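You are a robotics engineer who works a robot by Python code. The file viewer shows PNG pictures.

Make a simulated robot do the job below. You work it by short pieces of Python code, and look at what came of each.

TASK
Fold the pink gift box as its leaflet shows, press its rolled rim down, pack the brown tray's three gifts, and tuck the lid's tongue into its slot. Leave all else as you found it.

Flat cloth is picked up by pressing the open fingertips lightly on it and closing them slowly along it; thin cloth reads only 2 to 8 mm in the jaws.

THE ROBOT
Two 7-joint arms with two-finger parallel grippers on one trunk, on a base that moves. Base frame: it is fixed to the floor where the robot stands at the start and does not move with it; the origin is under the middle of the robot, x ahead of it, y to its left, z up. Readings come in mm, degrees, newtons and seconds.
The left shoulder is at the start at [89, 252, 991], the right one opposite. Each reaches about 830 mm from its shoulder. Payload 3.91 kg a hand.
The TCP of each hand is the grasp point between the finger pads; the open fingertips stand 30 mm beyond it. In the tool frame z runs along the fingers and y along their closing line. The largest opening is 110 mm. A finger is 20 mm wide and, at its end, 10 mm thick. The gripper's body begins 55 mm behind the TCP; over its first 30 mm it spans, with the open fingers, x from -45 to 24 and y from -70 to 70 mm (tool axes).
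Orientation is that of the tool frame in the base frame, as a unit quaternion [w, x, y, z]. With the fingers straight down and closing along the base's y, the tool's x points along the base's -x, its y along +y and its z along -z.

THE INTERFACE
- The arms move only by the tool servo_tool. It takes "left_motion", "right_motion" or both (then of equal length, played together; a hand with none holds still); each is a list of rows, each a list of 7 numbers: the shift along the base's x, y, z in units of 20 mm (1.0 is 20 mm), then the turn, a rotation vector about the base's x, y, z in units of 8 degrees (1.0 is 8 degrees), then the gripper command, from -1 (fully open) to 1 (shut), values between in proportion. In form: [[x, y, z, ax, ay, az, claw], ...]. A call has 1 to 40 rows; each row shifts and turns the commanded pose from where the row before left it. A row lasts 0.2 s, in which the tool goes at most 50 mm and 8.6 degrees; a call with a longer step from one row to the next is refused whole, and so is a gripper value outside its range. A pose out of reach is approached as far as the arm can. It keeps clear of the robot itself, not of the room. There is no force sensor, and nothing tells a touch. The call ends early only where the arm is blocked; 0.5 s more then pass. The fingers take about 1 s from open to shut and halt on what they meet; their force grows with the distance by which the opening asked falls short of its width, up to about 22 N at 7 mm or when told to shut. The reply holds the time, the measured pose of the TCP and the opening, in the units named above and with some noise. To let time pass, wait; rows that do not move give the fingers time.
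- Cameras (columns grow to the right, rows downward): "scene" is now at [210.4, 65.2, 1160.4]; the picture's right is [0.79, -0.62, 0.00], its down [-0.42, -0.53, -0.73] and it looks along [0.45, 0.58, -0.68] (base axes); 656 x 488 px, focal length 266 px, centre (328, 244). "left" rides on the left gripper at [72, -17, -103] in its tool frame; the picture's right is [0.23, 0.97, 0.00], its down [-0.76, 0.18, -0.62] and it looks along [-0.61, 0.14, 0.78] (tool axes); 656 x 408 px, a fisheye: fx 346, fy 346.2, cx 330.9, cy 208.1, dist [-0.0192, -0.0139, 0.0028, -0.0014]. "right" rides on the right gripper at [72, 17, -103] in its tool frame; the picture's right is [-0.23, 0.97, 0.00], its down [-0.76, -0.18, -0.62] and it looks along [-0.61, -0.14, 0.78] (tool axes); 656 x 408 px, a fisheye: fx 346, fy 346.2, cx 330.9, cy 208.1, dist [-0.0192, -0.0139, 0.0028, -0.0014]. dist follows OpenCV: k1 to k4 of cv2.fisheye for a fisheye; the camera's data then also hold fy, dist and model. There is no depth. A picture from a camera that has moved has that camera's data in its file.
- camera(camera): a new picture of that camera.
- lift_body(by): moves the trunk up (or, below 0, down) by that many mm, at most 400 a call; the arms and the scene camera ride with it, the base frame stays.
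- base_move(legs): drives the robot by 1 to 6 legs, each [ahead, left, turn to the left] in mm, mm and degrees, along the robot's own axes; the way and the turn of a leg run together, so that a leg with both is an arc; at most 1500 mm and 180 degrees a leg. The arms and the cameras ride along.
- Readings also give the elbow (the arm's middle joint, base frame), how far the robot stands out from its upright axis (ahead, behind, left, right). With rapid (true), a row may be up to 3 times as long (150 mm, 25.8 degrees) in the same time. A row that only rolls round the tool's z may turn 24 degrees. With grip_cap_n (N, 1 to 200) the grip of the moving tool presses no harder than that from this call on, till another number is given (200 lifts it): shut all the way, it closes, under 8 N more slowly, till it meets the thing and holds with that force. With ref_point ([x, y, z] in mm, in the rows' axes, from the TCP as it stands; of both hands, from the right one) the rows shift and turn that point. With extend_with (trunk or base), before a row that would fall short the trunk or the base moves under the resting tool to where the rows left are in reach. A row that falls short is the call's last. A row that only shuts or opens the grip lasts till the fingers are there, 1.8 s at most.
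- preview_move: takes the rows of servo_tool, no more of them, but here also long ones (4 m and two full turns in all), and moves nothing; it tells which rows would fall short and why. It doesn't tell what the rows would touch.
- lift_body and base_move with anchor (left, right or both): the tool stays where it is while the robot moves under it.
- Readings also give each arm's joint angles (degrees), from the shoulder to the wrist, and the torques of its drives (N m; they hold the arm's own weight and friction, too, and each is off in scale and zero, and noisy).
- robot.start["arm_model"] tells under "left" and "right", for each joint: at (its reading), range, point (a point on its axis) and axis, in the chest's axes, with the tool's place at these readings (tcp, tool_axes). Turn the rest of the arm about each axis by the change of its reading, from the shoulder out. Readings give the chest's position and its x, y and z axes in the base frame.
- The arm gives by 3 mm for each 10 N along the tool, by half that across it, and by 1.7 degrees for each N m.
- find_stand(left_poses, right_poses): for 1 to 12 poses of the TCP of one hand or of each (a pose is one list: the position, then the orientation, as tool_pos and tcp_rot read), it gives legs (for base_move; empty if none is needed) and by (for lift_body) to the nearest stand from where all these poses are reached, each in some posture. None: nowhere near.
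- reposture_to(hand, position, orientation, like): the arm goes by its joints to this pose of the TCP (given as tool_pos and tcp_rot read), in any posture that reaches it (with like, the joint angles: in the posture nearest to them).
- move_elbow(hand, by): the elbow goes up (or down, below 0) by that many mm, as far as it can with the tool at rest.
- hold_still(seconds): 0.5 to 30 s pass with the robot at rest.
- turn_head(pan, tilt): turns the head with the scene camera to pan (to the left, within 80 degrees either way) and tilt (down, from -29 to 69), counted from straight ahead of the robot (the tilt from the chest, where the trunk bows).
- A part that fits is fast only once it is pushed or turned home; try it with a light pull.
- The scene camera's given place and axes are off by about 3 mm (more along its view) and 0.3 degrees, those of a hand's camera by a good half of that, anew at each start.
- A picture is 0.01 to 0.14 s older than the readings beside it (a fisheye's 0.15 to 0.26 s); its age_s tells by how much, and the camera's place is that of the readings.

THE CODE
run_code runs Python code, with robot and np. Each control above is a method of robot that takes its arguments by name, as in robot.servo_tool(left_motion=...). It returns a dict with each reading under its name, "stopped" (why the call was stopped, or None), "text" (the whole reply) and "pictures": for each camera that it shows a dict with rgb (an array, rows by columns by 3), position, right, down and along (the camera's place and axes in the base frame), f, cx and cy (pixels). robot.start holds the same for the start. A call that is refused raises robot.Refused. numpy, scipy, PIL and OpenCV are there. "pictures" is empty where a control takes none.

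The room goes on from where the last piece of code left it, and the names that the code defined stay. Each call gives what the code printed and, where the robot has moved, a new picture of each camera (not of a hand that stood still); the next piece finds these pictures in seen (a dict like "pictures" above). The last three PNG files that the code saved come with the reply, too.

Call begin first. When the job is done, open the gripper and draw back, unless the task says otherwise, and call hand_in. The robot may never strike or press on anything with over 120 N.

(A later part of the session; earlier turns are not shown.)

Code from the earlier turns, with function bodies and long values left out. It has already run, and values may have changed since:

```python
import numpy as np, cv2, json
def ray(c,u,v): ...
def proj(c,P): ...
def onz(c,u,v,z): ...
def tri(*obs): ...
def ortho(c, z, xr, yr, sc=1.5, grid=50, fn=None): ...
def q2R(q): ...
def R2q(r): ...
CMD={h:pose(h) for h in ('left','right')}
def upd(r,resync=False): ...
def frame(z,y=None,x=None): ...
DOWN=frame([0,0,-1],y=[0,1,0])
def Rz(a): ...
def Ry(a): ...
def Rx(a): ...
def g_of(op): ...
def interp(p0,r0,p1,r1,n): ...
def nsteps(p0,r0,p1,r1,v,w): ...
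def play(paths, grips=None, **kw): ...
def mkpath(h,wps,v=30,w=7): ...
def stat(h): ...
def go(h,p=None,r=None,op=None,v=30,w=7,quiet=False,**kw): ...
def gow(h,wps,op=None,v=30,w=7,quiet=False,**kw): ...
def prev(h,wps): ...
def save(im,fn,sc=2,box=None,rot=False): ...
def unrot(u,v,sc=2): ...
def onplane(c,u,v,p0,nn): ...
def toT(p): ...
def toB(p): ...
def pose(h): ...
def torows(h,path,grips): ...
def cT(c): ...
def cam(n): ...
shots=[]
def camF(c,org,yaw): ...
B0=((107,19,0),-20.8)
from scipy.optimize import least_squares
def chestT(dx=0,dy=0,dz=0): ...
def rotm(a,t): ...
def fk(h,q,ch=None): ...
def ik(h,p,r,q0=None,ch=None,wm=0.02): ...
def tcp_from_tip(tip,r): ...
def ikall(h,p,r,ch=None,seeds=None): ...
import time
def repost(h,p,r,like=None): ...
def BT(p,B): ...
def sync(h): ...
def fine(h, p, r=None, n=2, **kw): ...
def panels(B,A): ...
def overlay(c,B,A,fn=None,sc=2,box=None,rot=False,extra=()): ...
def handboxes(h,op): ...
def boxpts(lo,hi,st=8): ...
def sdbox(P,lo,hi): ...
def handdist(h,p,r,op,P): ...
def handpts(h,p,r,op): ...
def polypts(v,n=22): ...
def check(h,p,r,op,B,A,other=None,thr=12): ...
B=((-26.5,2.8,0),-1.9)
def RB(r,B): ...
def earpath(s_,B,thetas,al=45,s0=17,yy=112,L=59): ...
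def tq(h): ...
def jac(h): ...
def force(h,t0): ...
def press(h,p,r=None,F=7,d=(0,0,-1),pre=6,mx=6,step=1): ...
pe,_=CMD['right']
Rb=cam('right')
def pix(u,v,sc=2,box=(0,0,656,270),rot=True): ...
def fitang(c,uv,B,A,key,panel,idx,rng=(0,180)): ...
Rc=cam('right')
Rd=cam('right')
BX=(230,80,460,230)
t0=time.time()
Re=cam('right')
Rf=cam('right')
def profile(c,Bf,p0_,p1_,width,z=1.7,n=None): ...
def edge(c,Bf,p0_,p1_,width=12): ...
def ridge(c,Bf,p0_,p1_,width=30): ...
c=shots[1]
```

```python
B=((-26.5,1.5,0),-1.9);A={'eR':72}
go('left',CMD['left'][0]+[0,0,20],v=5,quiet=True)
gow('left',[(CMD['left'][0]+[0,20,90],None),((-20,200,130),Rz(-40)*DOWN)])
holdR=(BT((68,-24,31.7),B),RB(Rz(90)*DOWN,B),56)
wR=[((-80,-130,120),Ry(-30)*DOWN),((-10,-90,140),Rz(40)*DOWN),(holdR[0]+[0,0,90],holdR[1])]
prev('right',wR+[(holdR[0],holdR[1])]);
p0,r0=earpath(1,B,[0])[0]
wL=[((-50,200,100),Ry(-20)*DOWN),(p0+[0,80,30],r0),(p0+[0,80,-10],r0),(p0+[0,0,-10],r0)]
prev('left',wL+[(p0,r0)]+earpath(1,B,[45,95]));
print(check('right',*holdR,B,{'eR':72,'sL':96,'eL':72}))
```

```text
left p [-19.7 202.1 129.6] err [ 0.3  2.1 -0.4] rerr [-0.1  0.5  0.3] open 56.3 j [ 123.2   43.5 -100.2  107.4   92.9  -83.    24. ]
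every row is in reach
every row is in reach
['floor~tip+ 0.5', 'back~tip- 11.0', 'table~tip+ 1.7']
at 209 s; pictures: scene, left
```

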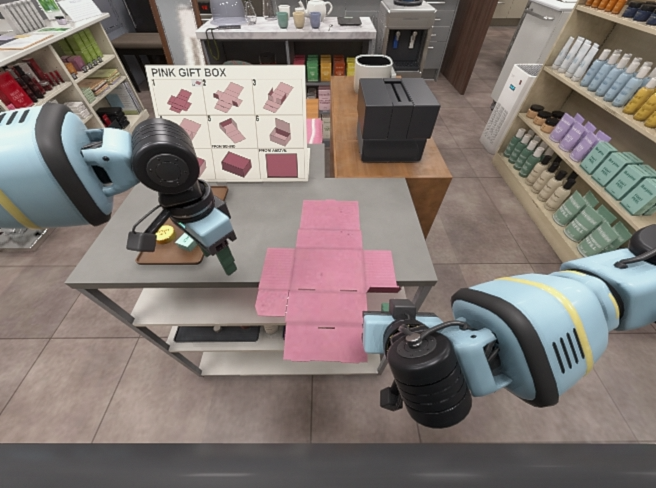

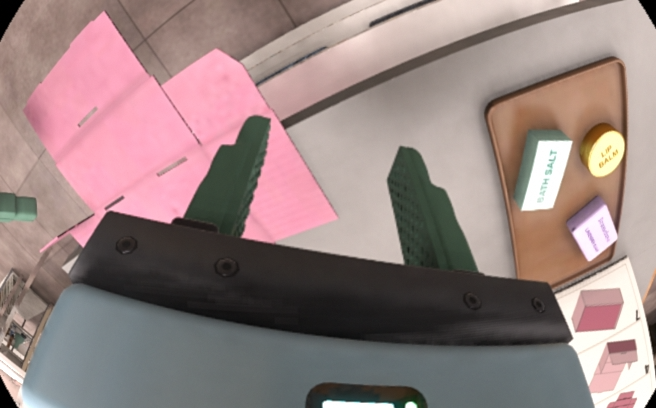

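```python
gow('right',wR[:1]);gow('right',wR[1:],op=56)
robot.hold_still(seconds=0.5);Rr=cam('right')
ortho(Rr,1.7,(-100,120),(-160,180),3.4,grid=20,fn='a.png');
press('right',holdR[0])
gow('left',wL[:3],op=0,v=20)
robot.hold_still(seconds=0.5)
overlay(cam('left'),B,A,'b.png',2,(0,0,656,270),rot=True);
```

```text
right p [ -77.8 -130.1  119.7] err [ 2.2 -0.1 -0.3] rerr [-0.2  0.   0.1] open 0.0 j [115.4  39.4 -96.4 135.9  53.3 -89.8  97.7]
right p [ 42.2 -23.7 122.4] err [1.5 1.  0.7] rerr [ 0.1  0.2 -0.2] open 56.6 j [118.5  12.4 -92.9  78.3  91.3 -87.4 -22.5]
press right depth 4.0 force [ 0.2 -0.2 -7.1]
right p [ 42.1 -24.1  31.5] err [1.4 0.6 3.8] rerr [-0.  -0.  -0.2] open 56.7 j [110.2  11.2 -97.   75.3  84.9 -79.9 -23.2]
left p [-96.8 197.5  -8.7] err [ 2.7  1.5 -1.1] rerr [-0.   0.2 -0.1] open 0.1 j [  98.5   49.4 -117.2  136.2    4.2  -80.9  105.6]
at 225 s; pictures: scene, right, left, a.png, b.png
```

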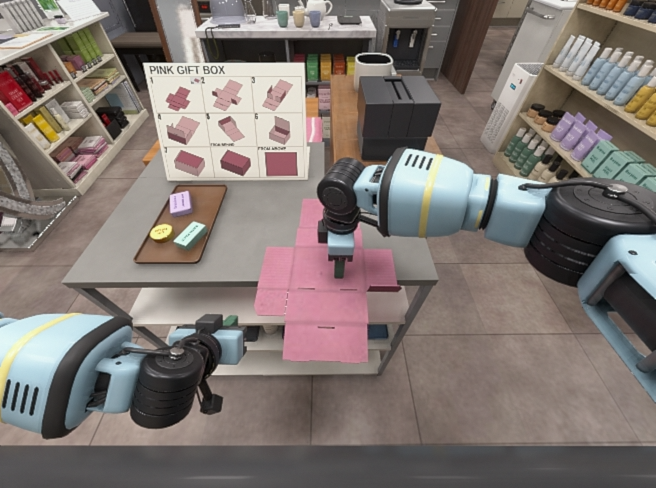

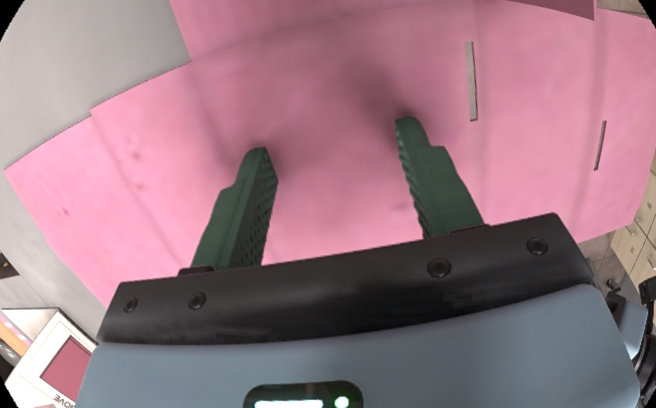

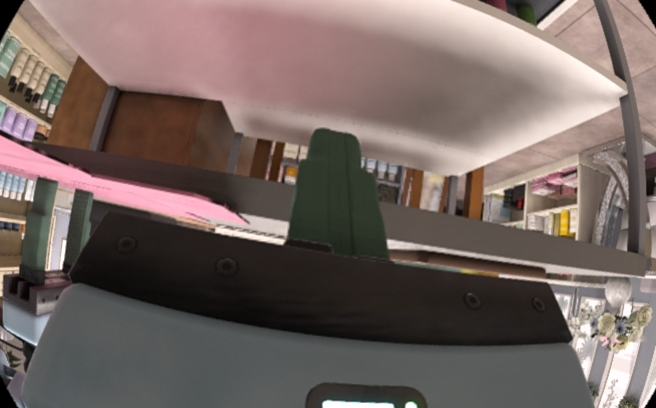

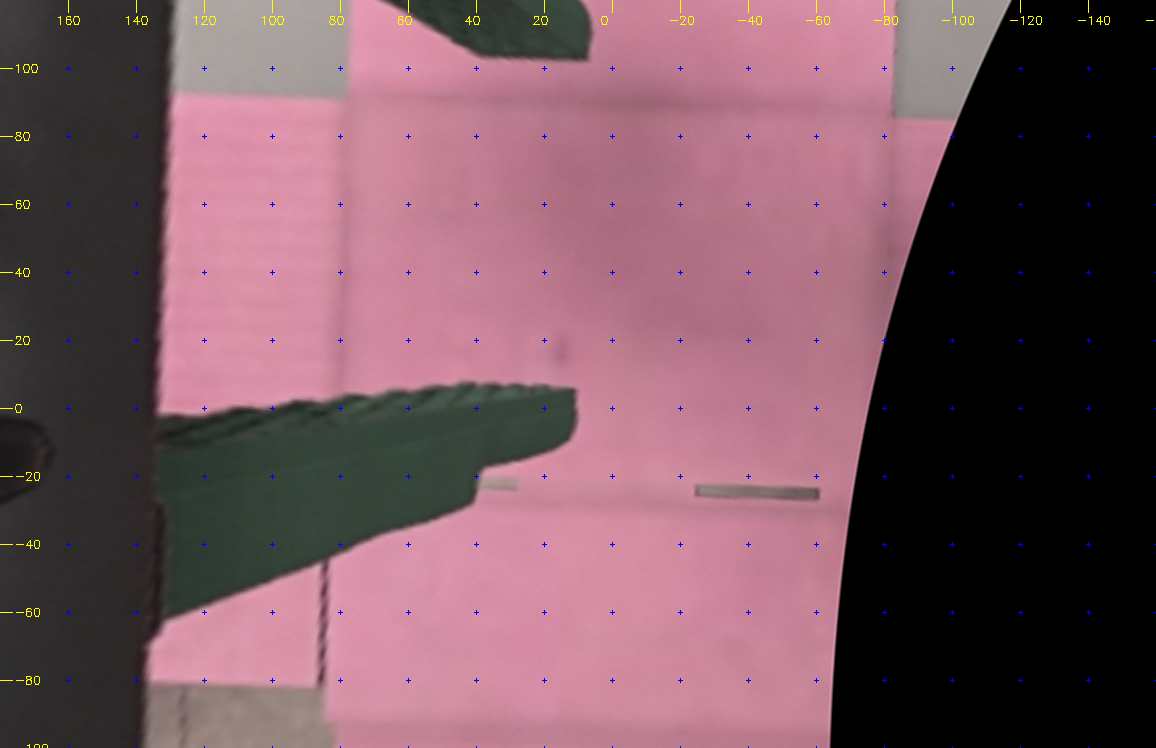

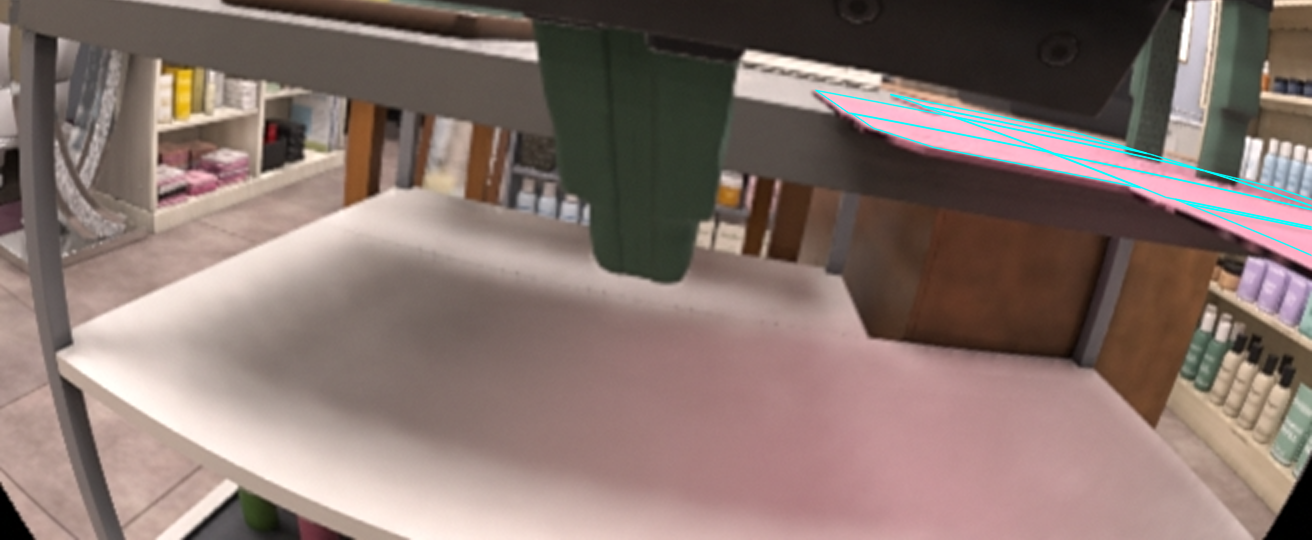

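```python
B=((-25.7,1.5,0),-2.0)
p0,r0=earpath(1,B,[0])[0]
gow('left',[(p0+[0,0,-10],r0),(p0,r0,5)],v=15)
play({'left':earpath(1,B,np.arange(6,97,5))});stat('left')
robot.hold_still(seconds=30);La=cam('left')
pe,_=CMD['left']
go('left',pe+[-45,0,5],v=8);robot.hold_still(seconds=1)
A={'eR':72,'eL':72}
overlay(La,B,{**A,'eL':96},'a.png',2,(0,0,656,270),rot=True);
overlay(cam('left'),B,A,'b.png',2,(0,0,656,270),rot=True);
overlay(cam('scene'),B,A,'c.png',5,(240,190,440,380));
```

```text
left p [-98.3 116.    1.7] err [ 0.2 -0.1 -0.7] rerr [-0.1  0.1 -0. ] open 0.1 j [  97.2   33.1 -112.1  132.8   11.1  -92.5  108.3]
left p [-46.8 115.7  55.1] err [ 0.4  1.4 -1.1] rerr [-0.   0.2  0. ] open 0.1 j [ 104.7   35.  -104.9  130.4   22.6  -88.   101.8]
left p [-92.3 115.2  60.2] err [-0.1  0.8 -1. ] rerr [-0.1  0.2 -0. ] open 0.1 j [ 103.1   34.  -106.1  138.    20.5  -96.   105.8]
at 264 s; pictures: scene, left, a.png, b.png, c.png
```

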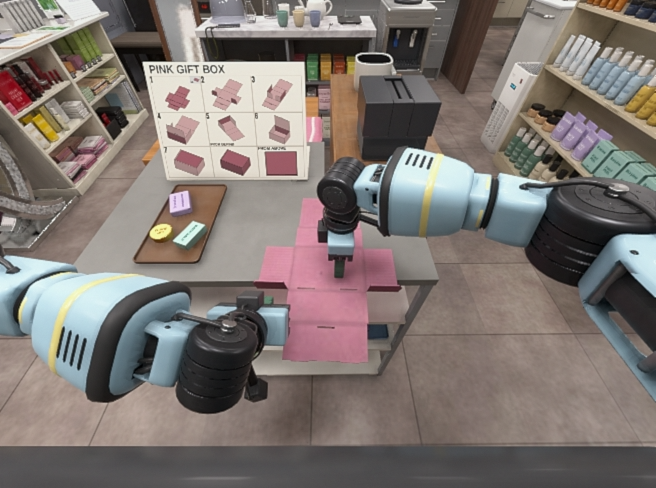

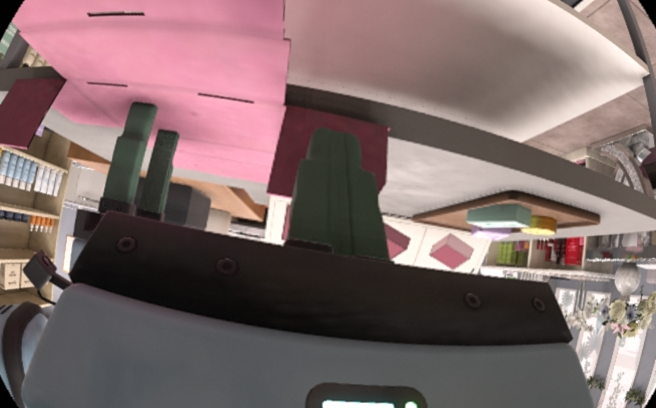

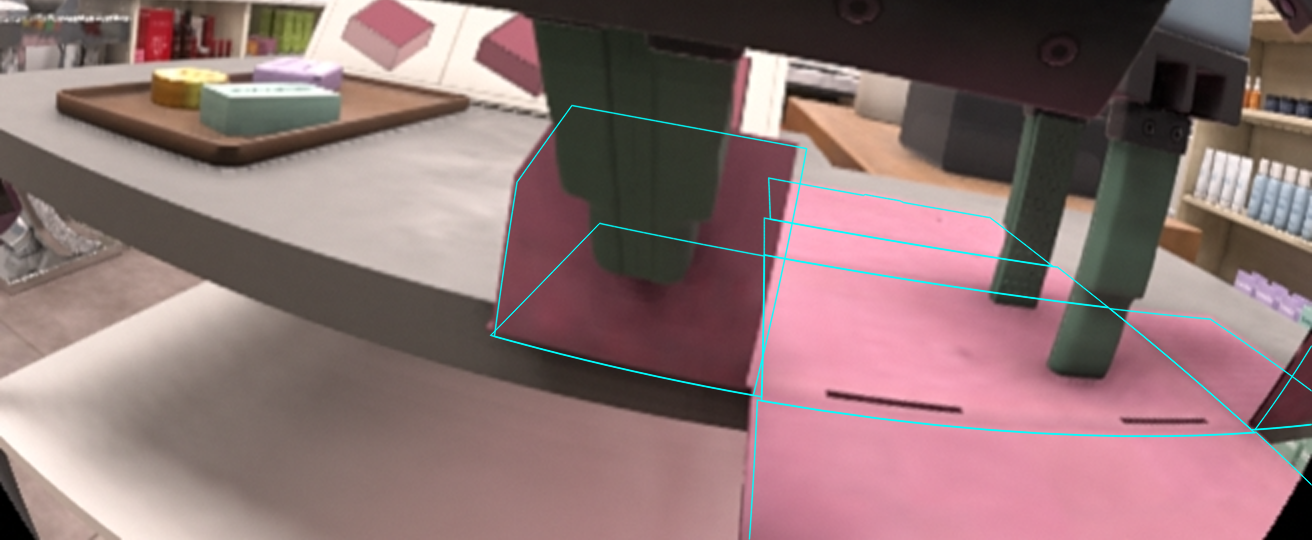

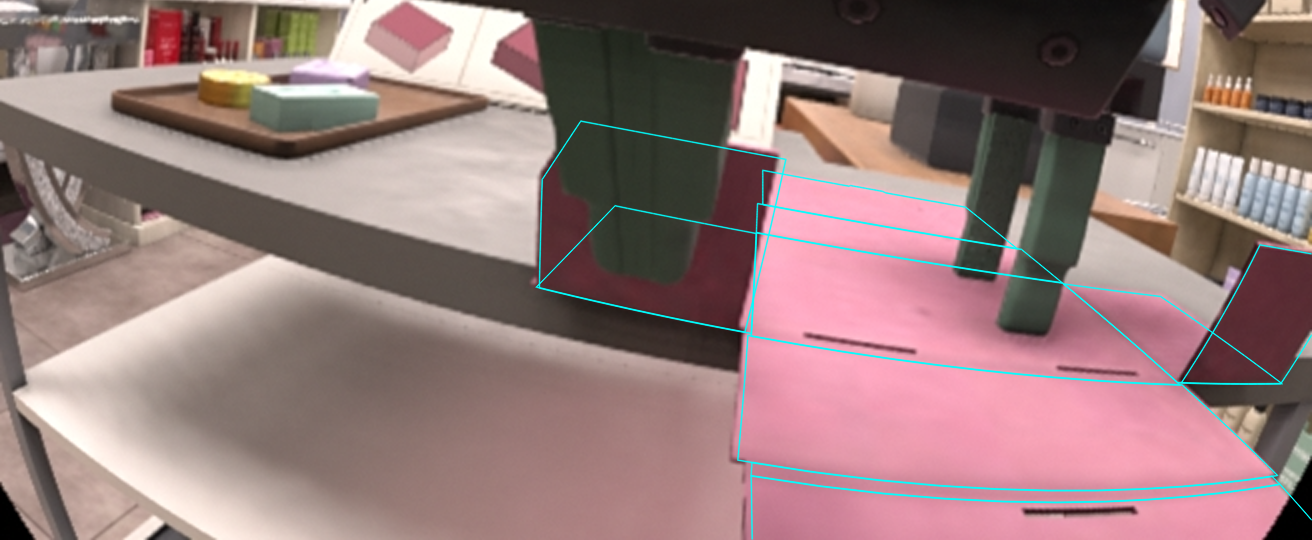

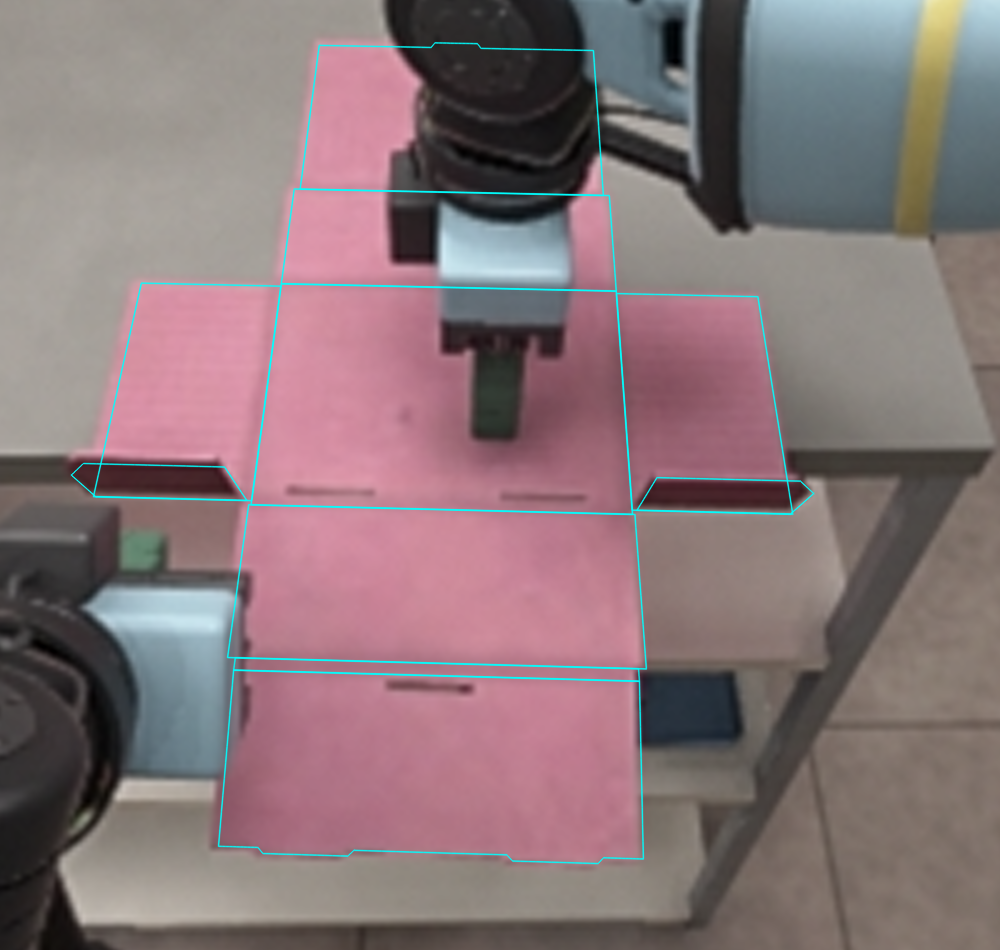

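```python
def sidepath(s_,B,thetas,al=45,s0=17,x0=-1,x1=22,L=67):
    r=Rz(-90*s_)*Ry(-al)*DOWN; z=r.apply([0,0,1]); x=r.apply([1,0,0]); out=[]
    tc=90-al
    for th in thetas:
        d=np.array([0,s_*np.cos(np.radians(th)),np.sin(np.radians(th))])
        xx=x0+(x1-x0)*np.clip((th-32)/20,0,1)
        U=np.array([xx,s_*80.7,0.3])+(L*d+s0*z if th<=tc else (L-s0)*d)
        out.append((BT(U+10*x-30*z,B),RB(r,B)))
    return out
for th in(0,15,30,40,52,75,95):
    p,r=sidepath(1,B,[th],x0=-3)[0]
    print(th,p,check('left',p,r,0,B,{**A,'sL':th},holdR))
p0,r0=sidepath(1,B,[0],x0=-3)[0]
wL=[((-100,190,70),Rz(-35)*Ry(-45)*DOWN),(p0+[-25,45,55],r0),(p0+[-8,35,-8],r0),(p0+[-3,0,-8],r0)]
for w in wL: print(check('left',w[0],w[1],0,B,A,holdR))
prev('left',wL+[(p0,r0)]+sidepath(1,B,[45,95]));
```

```text
0 [-23.  165.5   2.4] ['sideL~tip+ 1.1', 'earL~tip+ 1.8', 'table~fin+ 3.1', 'OTHER body 151']
15 [-23.1 163.2  19.8] ['sideL~tip+ 1.1', 'earL~tip+ 1.6', 'table~fin+ 10.4', 'OTHER body 139']
30 [-23.3 156.5  35.9] ['sideL~tip+ 1.1', 'earL~tip+ 1.4', 'OTHER body 124']
40 [-13.5 149.5  45.5] ['sideL~tip- 1.1', 'earL~tip- 1.2', 'OTHER body 113']
52 [  1.2 140.4  53.8] ['sideL~tip- 1.3', 'OTHER body 102']
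75 [  0.5 122.6  62.7] ['sideL~tip- 1.7', 'OTHER body 82']
95 [ -0.1 105.3  64.3] ['sideL~tip- 1.2', 'OTHER body 66']
['OTHER body 156']
['OTHER body 165']
['table~fin+ 10.9', 'OTHER body 183']
['sideL~tip+ 6.7', 'earL~tip+ 7.4', 'table~fin+ 5.9', 'OTHER body 151']
every row is in reach
at 264 s; pictures: scene
```

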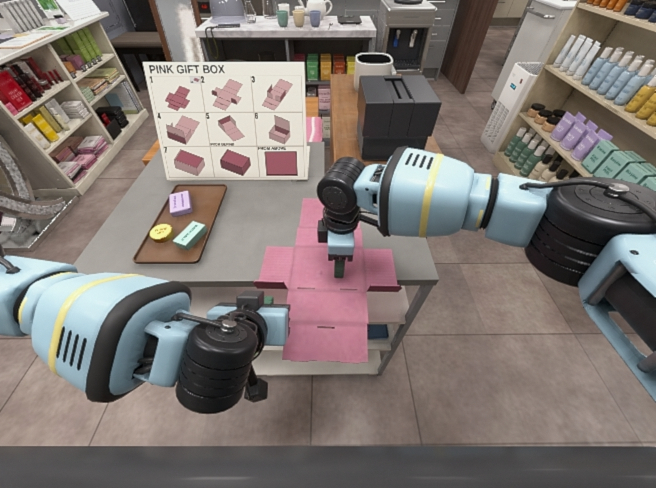

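```python
gow('left',wL[:2],v=20);gow('left',wL[2:3],v=12)
robot.hold_still(seconds=0.5)
La=cam('left')
tipc=[CMD['left'][0]+CMD['left'][1].apply([sx*10,sy*10,30]) for sx in(1,-1) for sy in(1,-1)]
overlay(La,B,A,'a.png',2,(0,0,656,270),rot=True,extra=[(-2.5,y,0) for y in(150,170,190,210,230)]+tipc);
```

```text
left p [-46.8 212.1  57.3] err [ 1.1  1.6 -0.1] rerr [0.2 0.3 0. ] open 0.1 j [ 116.1   61.1 -112.   106.7  128.7  -43.1  -72.2]
left p [-30.1 201.7  -5.6] err [ 0.9  1.3 -0. ] rerr [0.2 0.3 0.1] open 0.1 j [ 108.    54.8 -111.4   97.7  131.3  -39.5  -79.6]
at 269 s; pictures: scene, left, a.png
```

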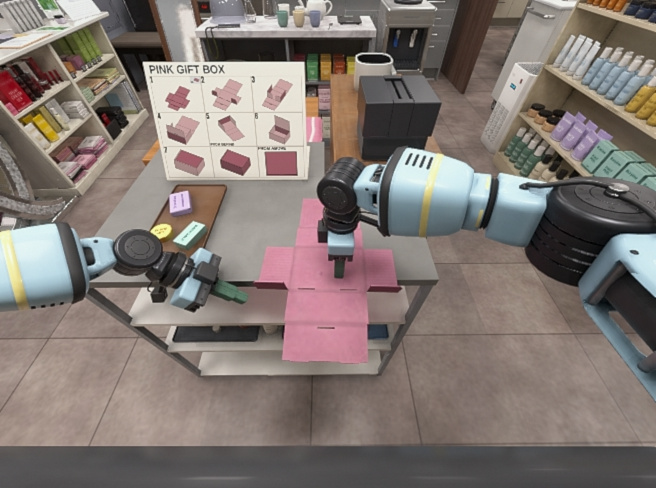

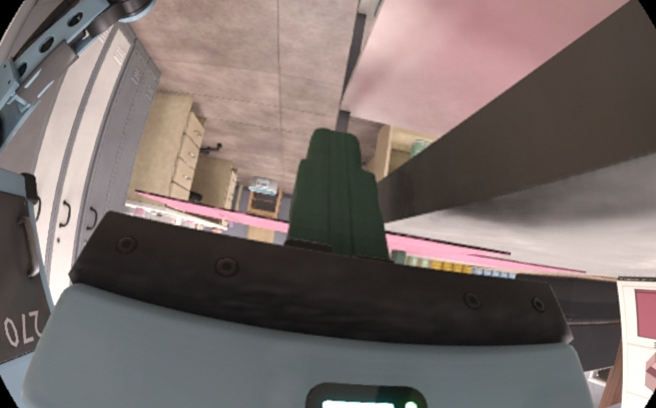

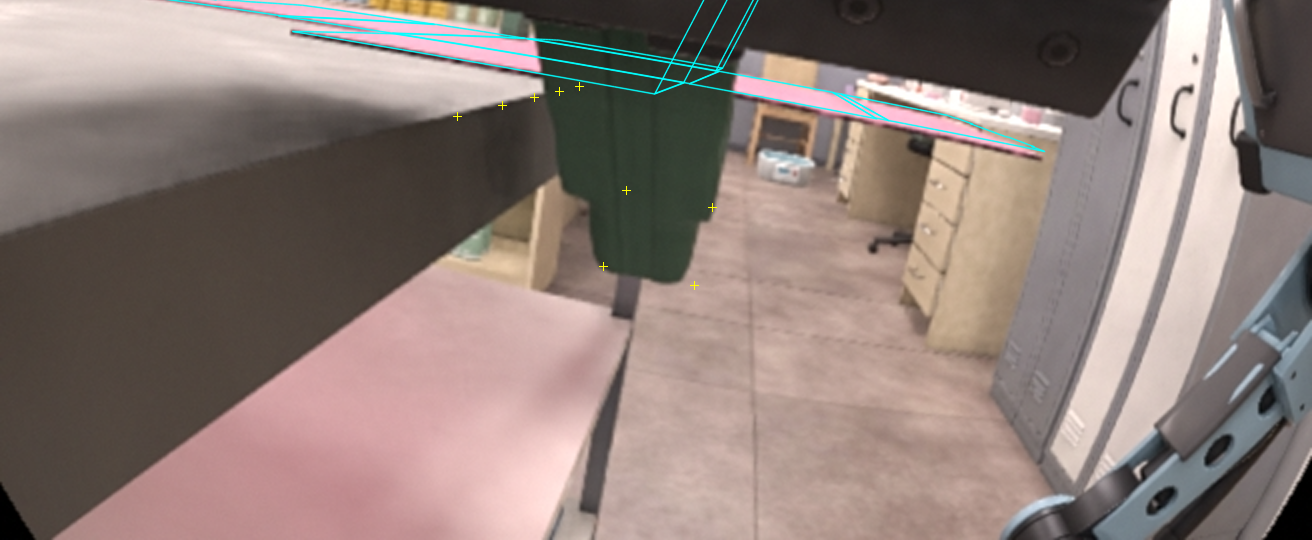

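```python
gow('left',[wL[3],(p0,r0,4)],v=8)
play({'left':sidepath(1,B,np.arange(4,53,4),x0=-3)});stat('left')
overlay(cam('left'),B,{**A,'sL':52},'a.png',2,(0,0,656,270),rot=True);
overlay(cam('scene'),B,{**A,'sL':52},'c.png',5,(240,190,440,380));
```

```text
left p [-23.4 166.9   1.6] err [-0.4  1.5 -0.8] rerr [0.3 0.4 0.1] open 0.1 j [ 109.7   50.4 -112.3   98.2  129.7  -36.9  -74.3]
left p [  1.8 140.6  54.1] err [0.6 0.2 0.3] rerr [0.3 0.4 0.1] open 0.1 j [ 116.6   46.7 -112.2   97.4  131.4  -39.7  -68.4]
at 275 s; pictures: scene, left, a.png, c.png
```

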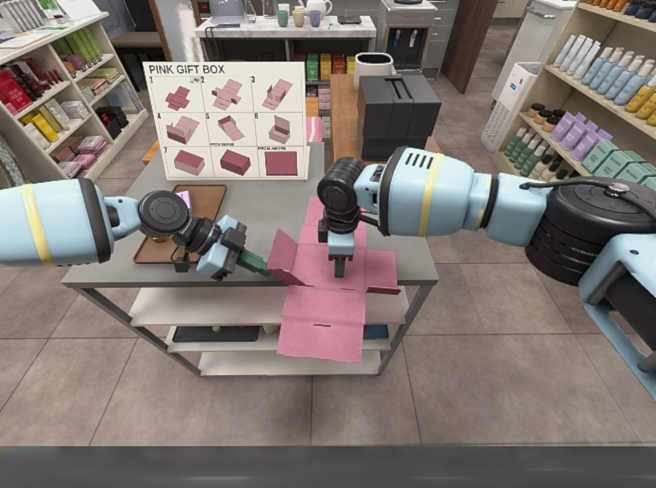

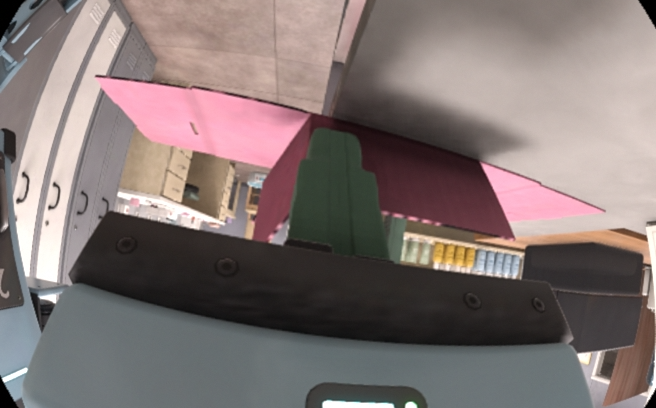

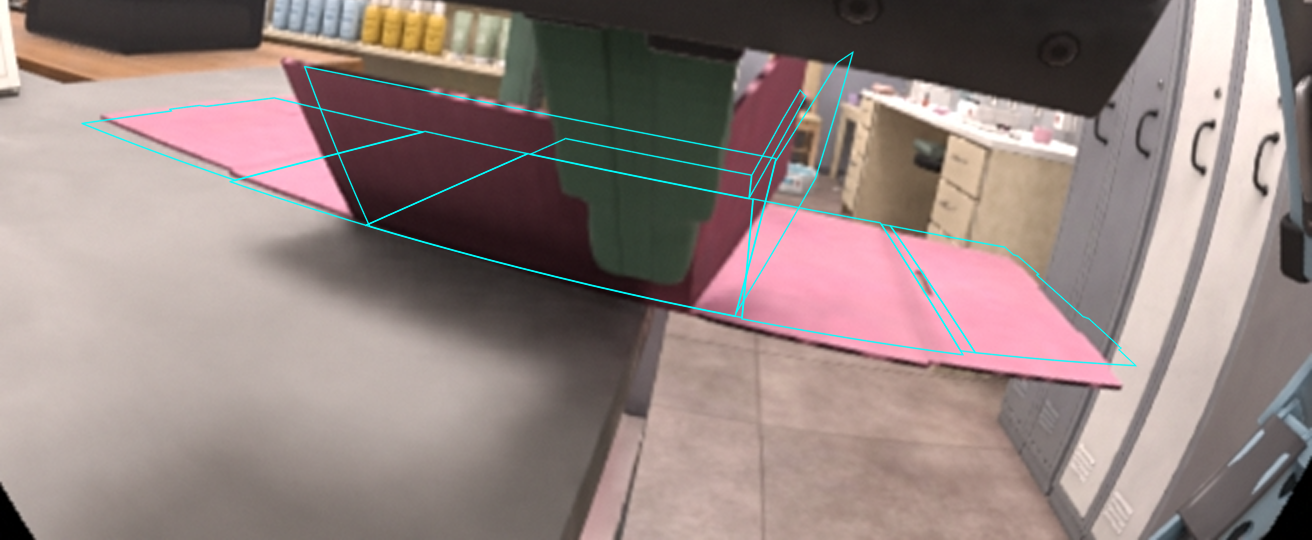

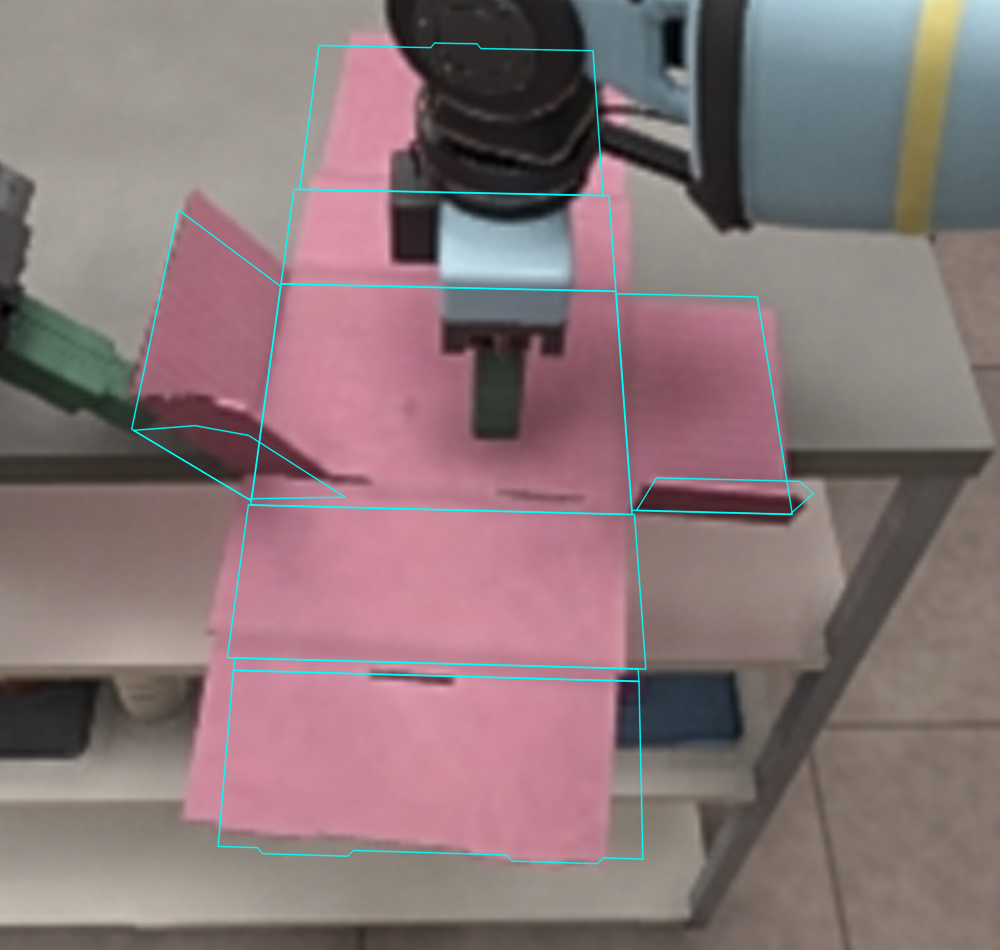

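```python
def fit(obs,B,A,free):
    def unpack(v):
        d=dict(zip(free,v));Bn=((d.get('x',B[0][0]),d.get('y',B[0][1]),d.get('z',B[0][2])),d.get('yaw',B[1]))
        return Bn,{**A,**{k:float(x) for k,x in d.items() if k not in('x','y','z','yaw')}}
    def f(v):
        Bn,An=unpack(v);P=panels(Bn,An);out=[]
        for c,uv,pn,idx in obs:
            X=BT(idx,Bn) if pn is None else P[pn][idx]
            o,d=ray(c,*uv);e=X-o;out+=list(e-d*(e@d))
        return np.array(out)
    v0=[{'x':B[0][0],'y':B[0][1],'z':B[0][2],'yaw':B[1]}.get(k,A.get(k,0)) for k in free]
    s_=least_squares(f,v0);Bn,An=unpack(s_.x)
    print(dict(zip(free,s_.x.round(1).tolist())),'res',np.linalg.norm(s_.fun.reshape(-1,3),axis=1).round(1))
    return ((float(Bn[0][0]),float(Bn[0][1]),float(Bn[0][2])),float(Bn[1])),An
print(tq('right'))
go('right',CMD['right'][0]+[0,0,-2],v=1);print(tq('right'))
Rr=cam('right');La=cam('left')
ortho(Rr,1.7,(-120,160),(-100,120),4,grid=20,fn='a.png');
B1,A1=fit([(La,pix(1120,386),'inner',10),(La,pix(930,363),'front',2),(La,pix(102,117),'lid',6),(La,pix(232,173),'back',2),(La,pix(284,62),'sideL',2)],B,{**A,'sL':52},['x','y','yaw','sL','f'])
```

```text
[14.1 -1.   5.4  1.8  0.5  0.4 -0. ]
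right p [ 41.8 -24.3  31. ] err [1.1 0.4 5.3] rerr [-0.  -0.  -0.2] open 55.9 j [110.3  11.1 -97.1  74.9  85.1 -79.9 -23.4]
[12.3 -1.8  4.8  0.7  0.   0.9  0. ]
{'x': -20.0, 'y': 1.9, 'yaw': -6.2, 'sL': 53.5, 'f': -0.2} res [0.5 1.1 1.7 1.  0.2]
at 275 s; pictures: scene, a.png
```

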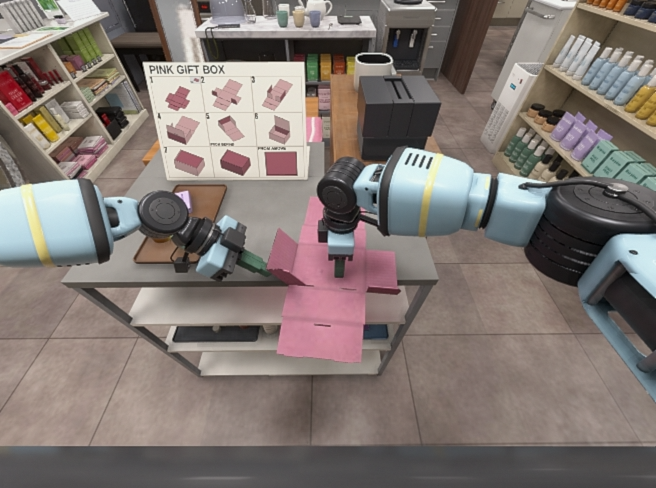

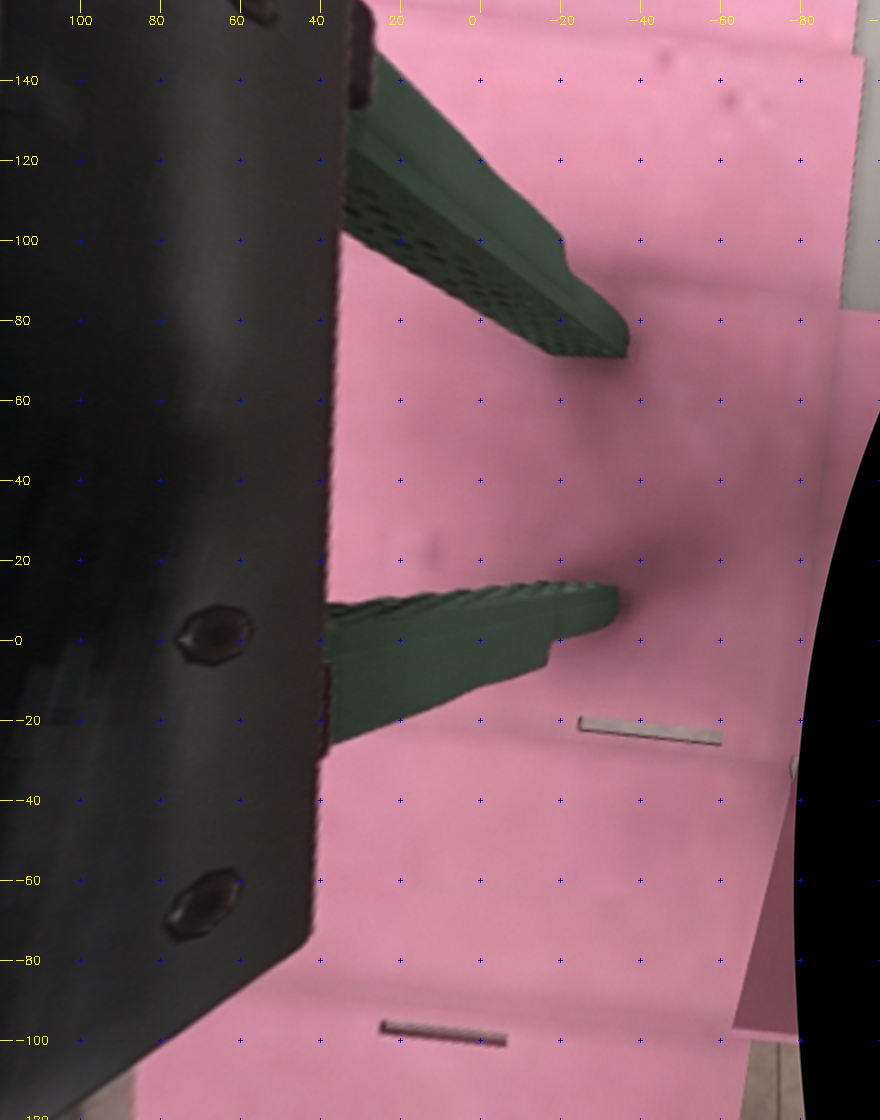

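```python
B=B1
def toBl(p,B): return Rz(B[1]).inv().apply(np.array(p,float)-np.array(B[0]))
p,r=CMD['left'];xb=toBl(p+r.apply([-10,0,30]),B);print(xb)
gow('left',[(p_,r_) for p_,r_ in sidepath(1,B,np.arange(57,94.5,3.7),x0=xb[0],x1=xb[0])],w=1.5)
La=cam('left');Rr=cam('right')
overlay(La,B,{**A,'sL':94},'a.png',2,(0,0,656,270),rot=True);
overlay(Rr,B,{**A,'sL':94},'b.png',2,(0,0,656,270),rot=True);
overlay(cam('scene'),B,{**A,'sL':94},'c.png',5,(240,190,440,380));
```

```text
[  8.  111.7  39.7]
left p [ -1.  108.7  63.2] err [-0.5  2.7 -1.1] rerr [ 0.3 -0.   0.2] open 0.1 j [ 116.6   42.1 -111.1   96.   131.6  -41.2  -68.5]
at 278 s; pictures: scene, left, a.png, b.png, c.png
```

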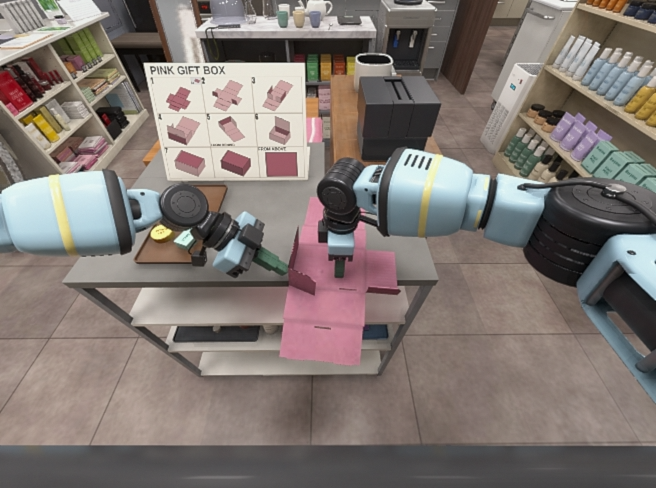

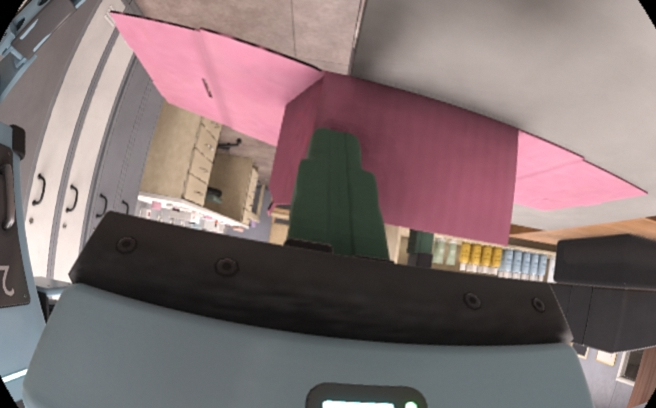

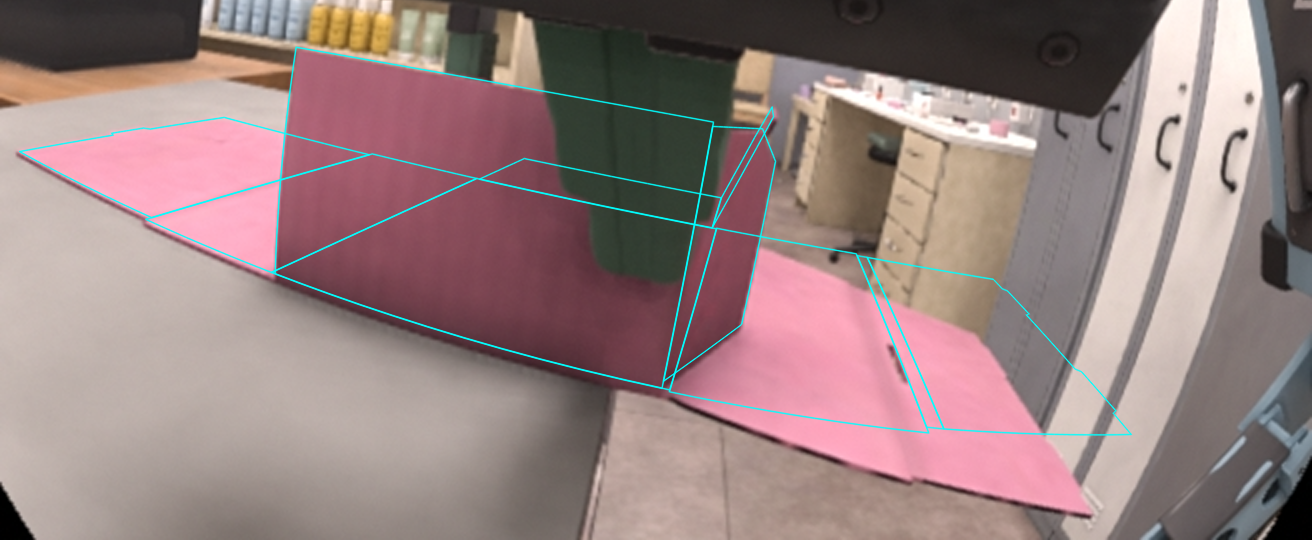

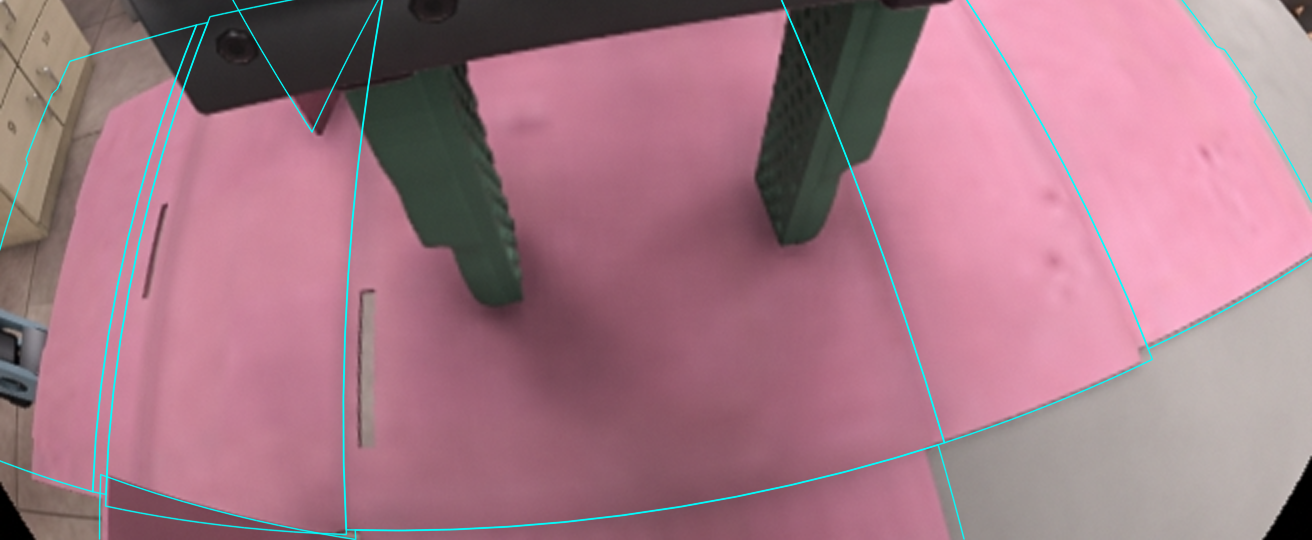

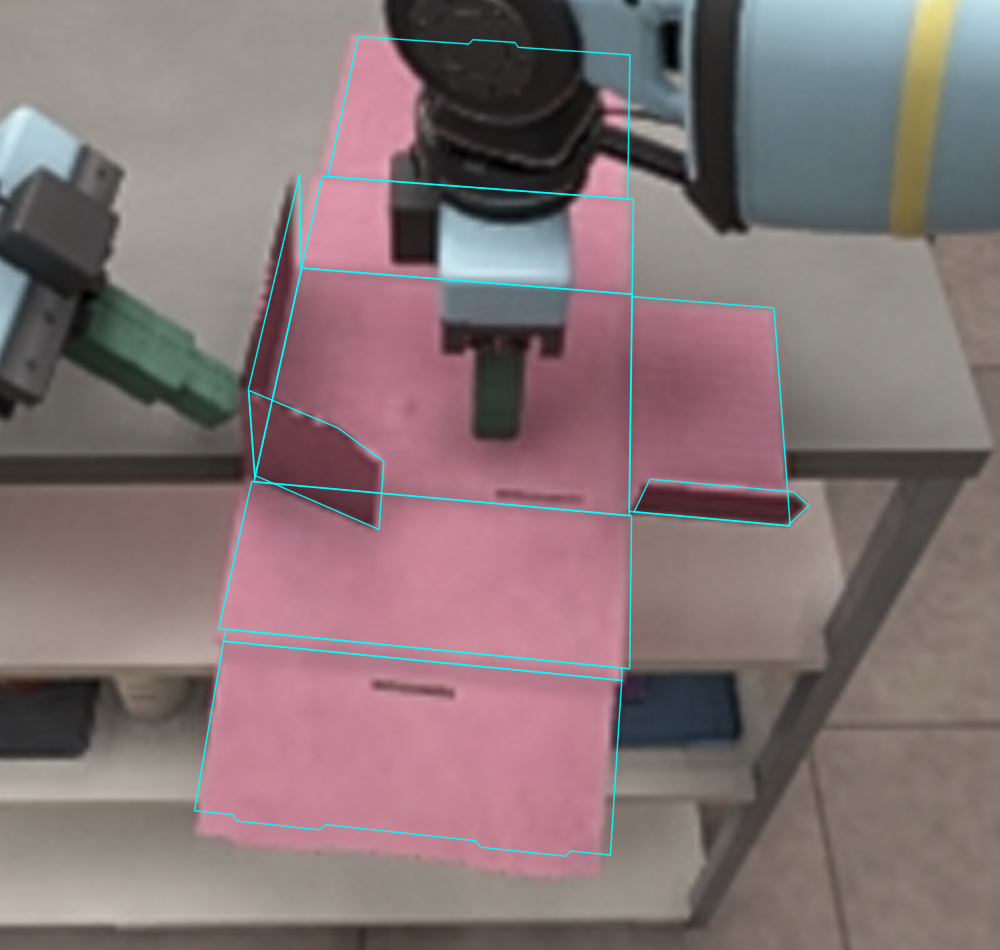

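```python
robot.hold_still(seconds=30)
play({'left':sidepath(1,B,np.arange(90,59,-5),x0=xb[0],x1=xb[0])})
go('left',CMD['left'][0]+[0,25,10],v=10);robot.hold_still(seconds=1)
La=cam('left');S=cam('scene')
overlay(La,B,{**A,'sL':71},'a.png',2,(0,0,656,270),rot=True);
overlay(S,B,{**A,'sL':71},'c.png',5,(240,190,440,380));
```

```text
left p [  1.3 160.7  67.7] err [-1.3  1.4 -0. ] rerr [0.2 0.1 0.1] open 0.1 j [ 116.7   48.5 -109.9   95.2  133.9  -46.7  -74.6]
at 312 s; pictures: scene, left, a.png, c.png
```

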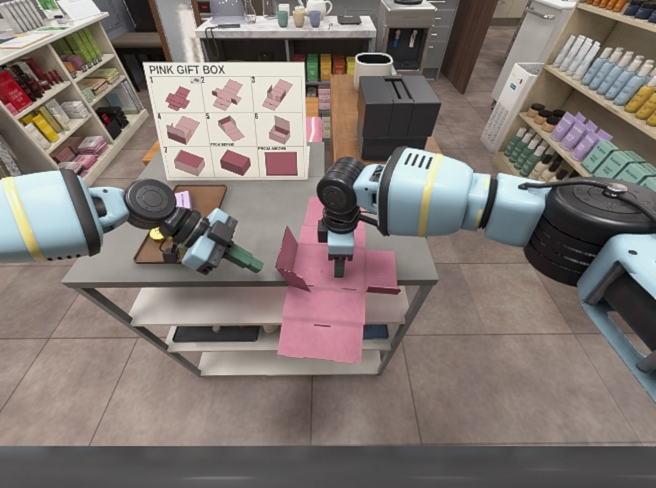

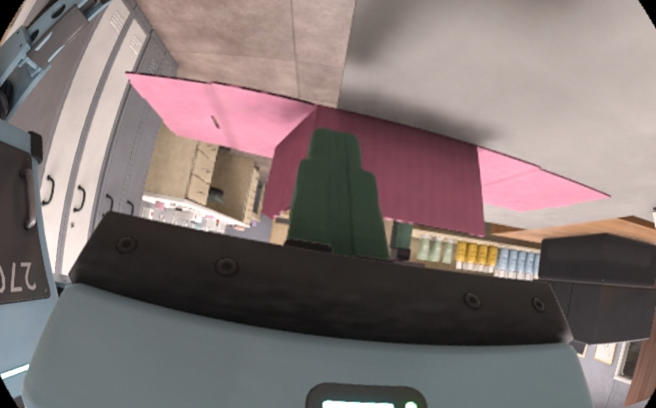

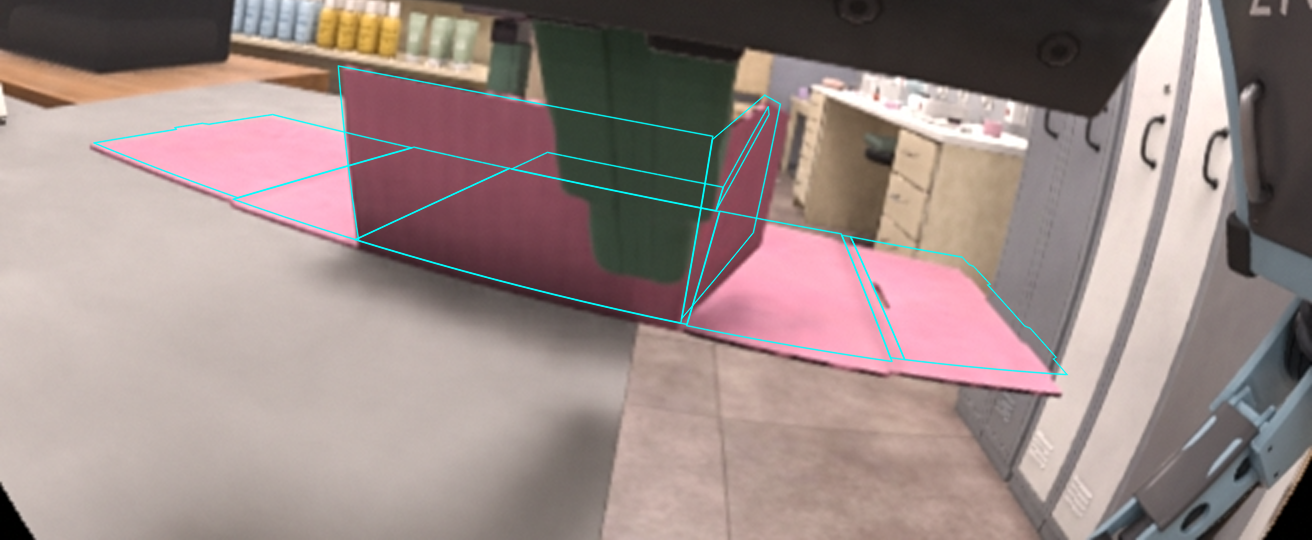

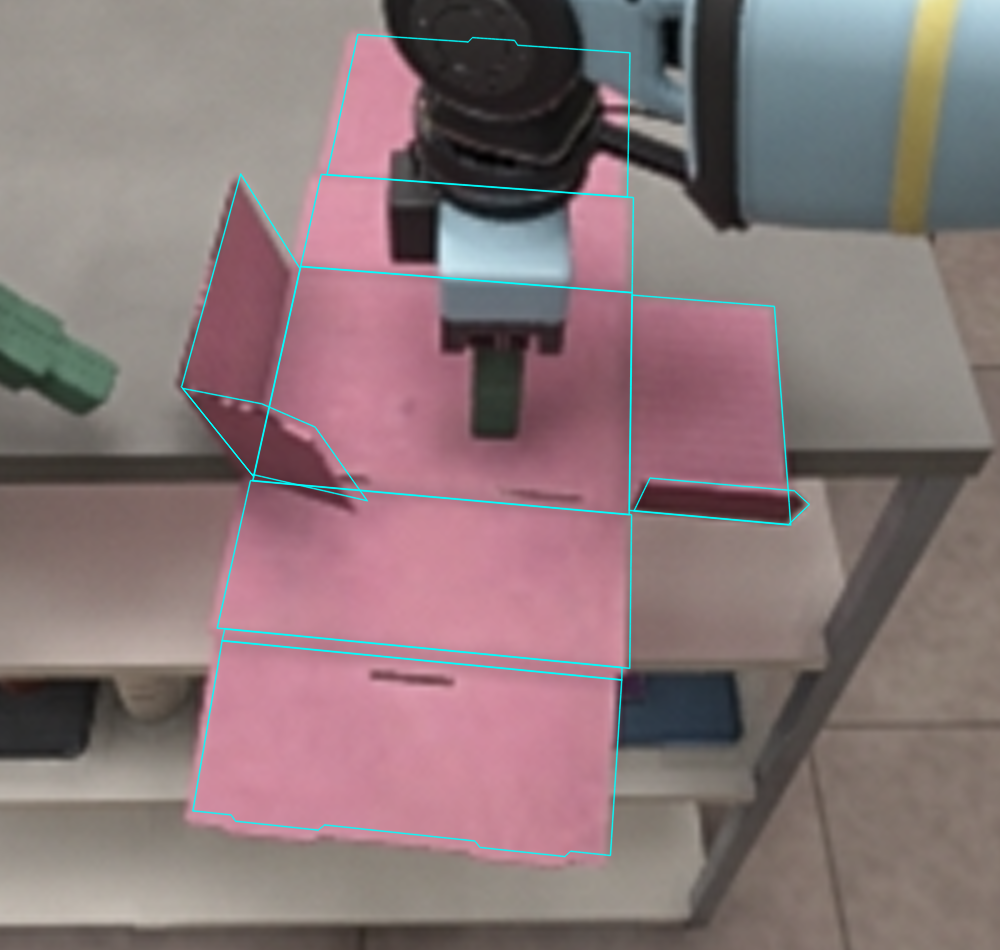

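```python
A={'eR':72,'eL':69,'sL':71,'f':-2}
go('right',CMD['right'][0]+[0,0,20],v=5,quiet=True)
go('right',CMD['right'][0]+[0,0,80],quiet=True)
x0R=12
p0,r0=sidepath(-1,B,[0],x0=x0R,x1=x0R)[0];print(p0)
wR=[((-10,-190,120),RB(Rz(90)*Ry(-20)*DOWN,B)),(p0+[-25,-45,55],r0),(p0+[-8,-35,-8],r0),(p0+[-3,0,-8],r0)]
holdL=(BT((68,24,31.7),B),RB(Rz(-90)*DOWN,B),56)
for w in wR+sidepath(-1,B,[0],x0=x0R,x1=x0R): print(check('right',w[0],w[1],0,B,A,holdL))
print(check('left',*holdL,B,{**A,'sR':94}))
prev('right',wR+sidepath(-1,B,[0,45,95],x0=x0R,x1=x0R));
wL=[((0,170,130),RB(Rz(-90)*Ry(-30)*DOWN,B)),(holdL[0]+[0,0,90],holdL[1])]
prev('left',wL+[(holdL[0],holdL[1])]);
```

```text
[ -25.9 -162.3    2.4]
['OTHER wrist 142']
['OTHER body 168']
['OTHER body 184']
['sideR~tip+ 7.0', 'earR~tip+ 7.7', 'table~fin- 8.4', 'OTHER body 152']
['sideR~tip+ 1.1', 'earR~tip+ 4.0', 'table~fin- 6.3', 'OTHER tip- 150']
['floor~tip+ 0.5', 'back~tip+ 11.0', 'table~tip+ 1.7']
every row is in reach
left hand would fall short: row 6, 7, 8 (row 6: the arm would meet the other arm; short by 22.0 mm and 4.0 degrees; the last pose is in reach with the trunk moved by 50.0 mm; with extend_with the robot looks for a place from which the rows are in reach)
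at 314 s; pictures: scene, right
```

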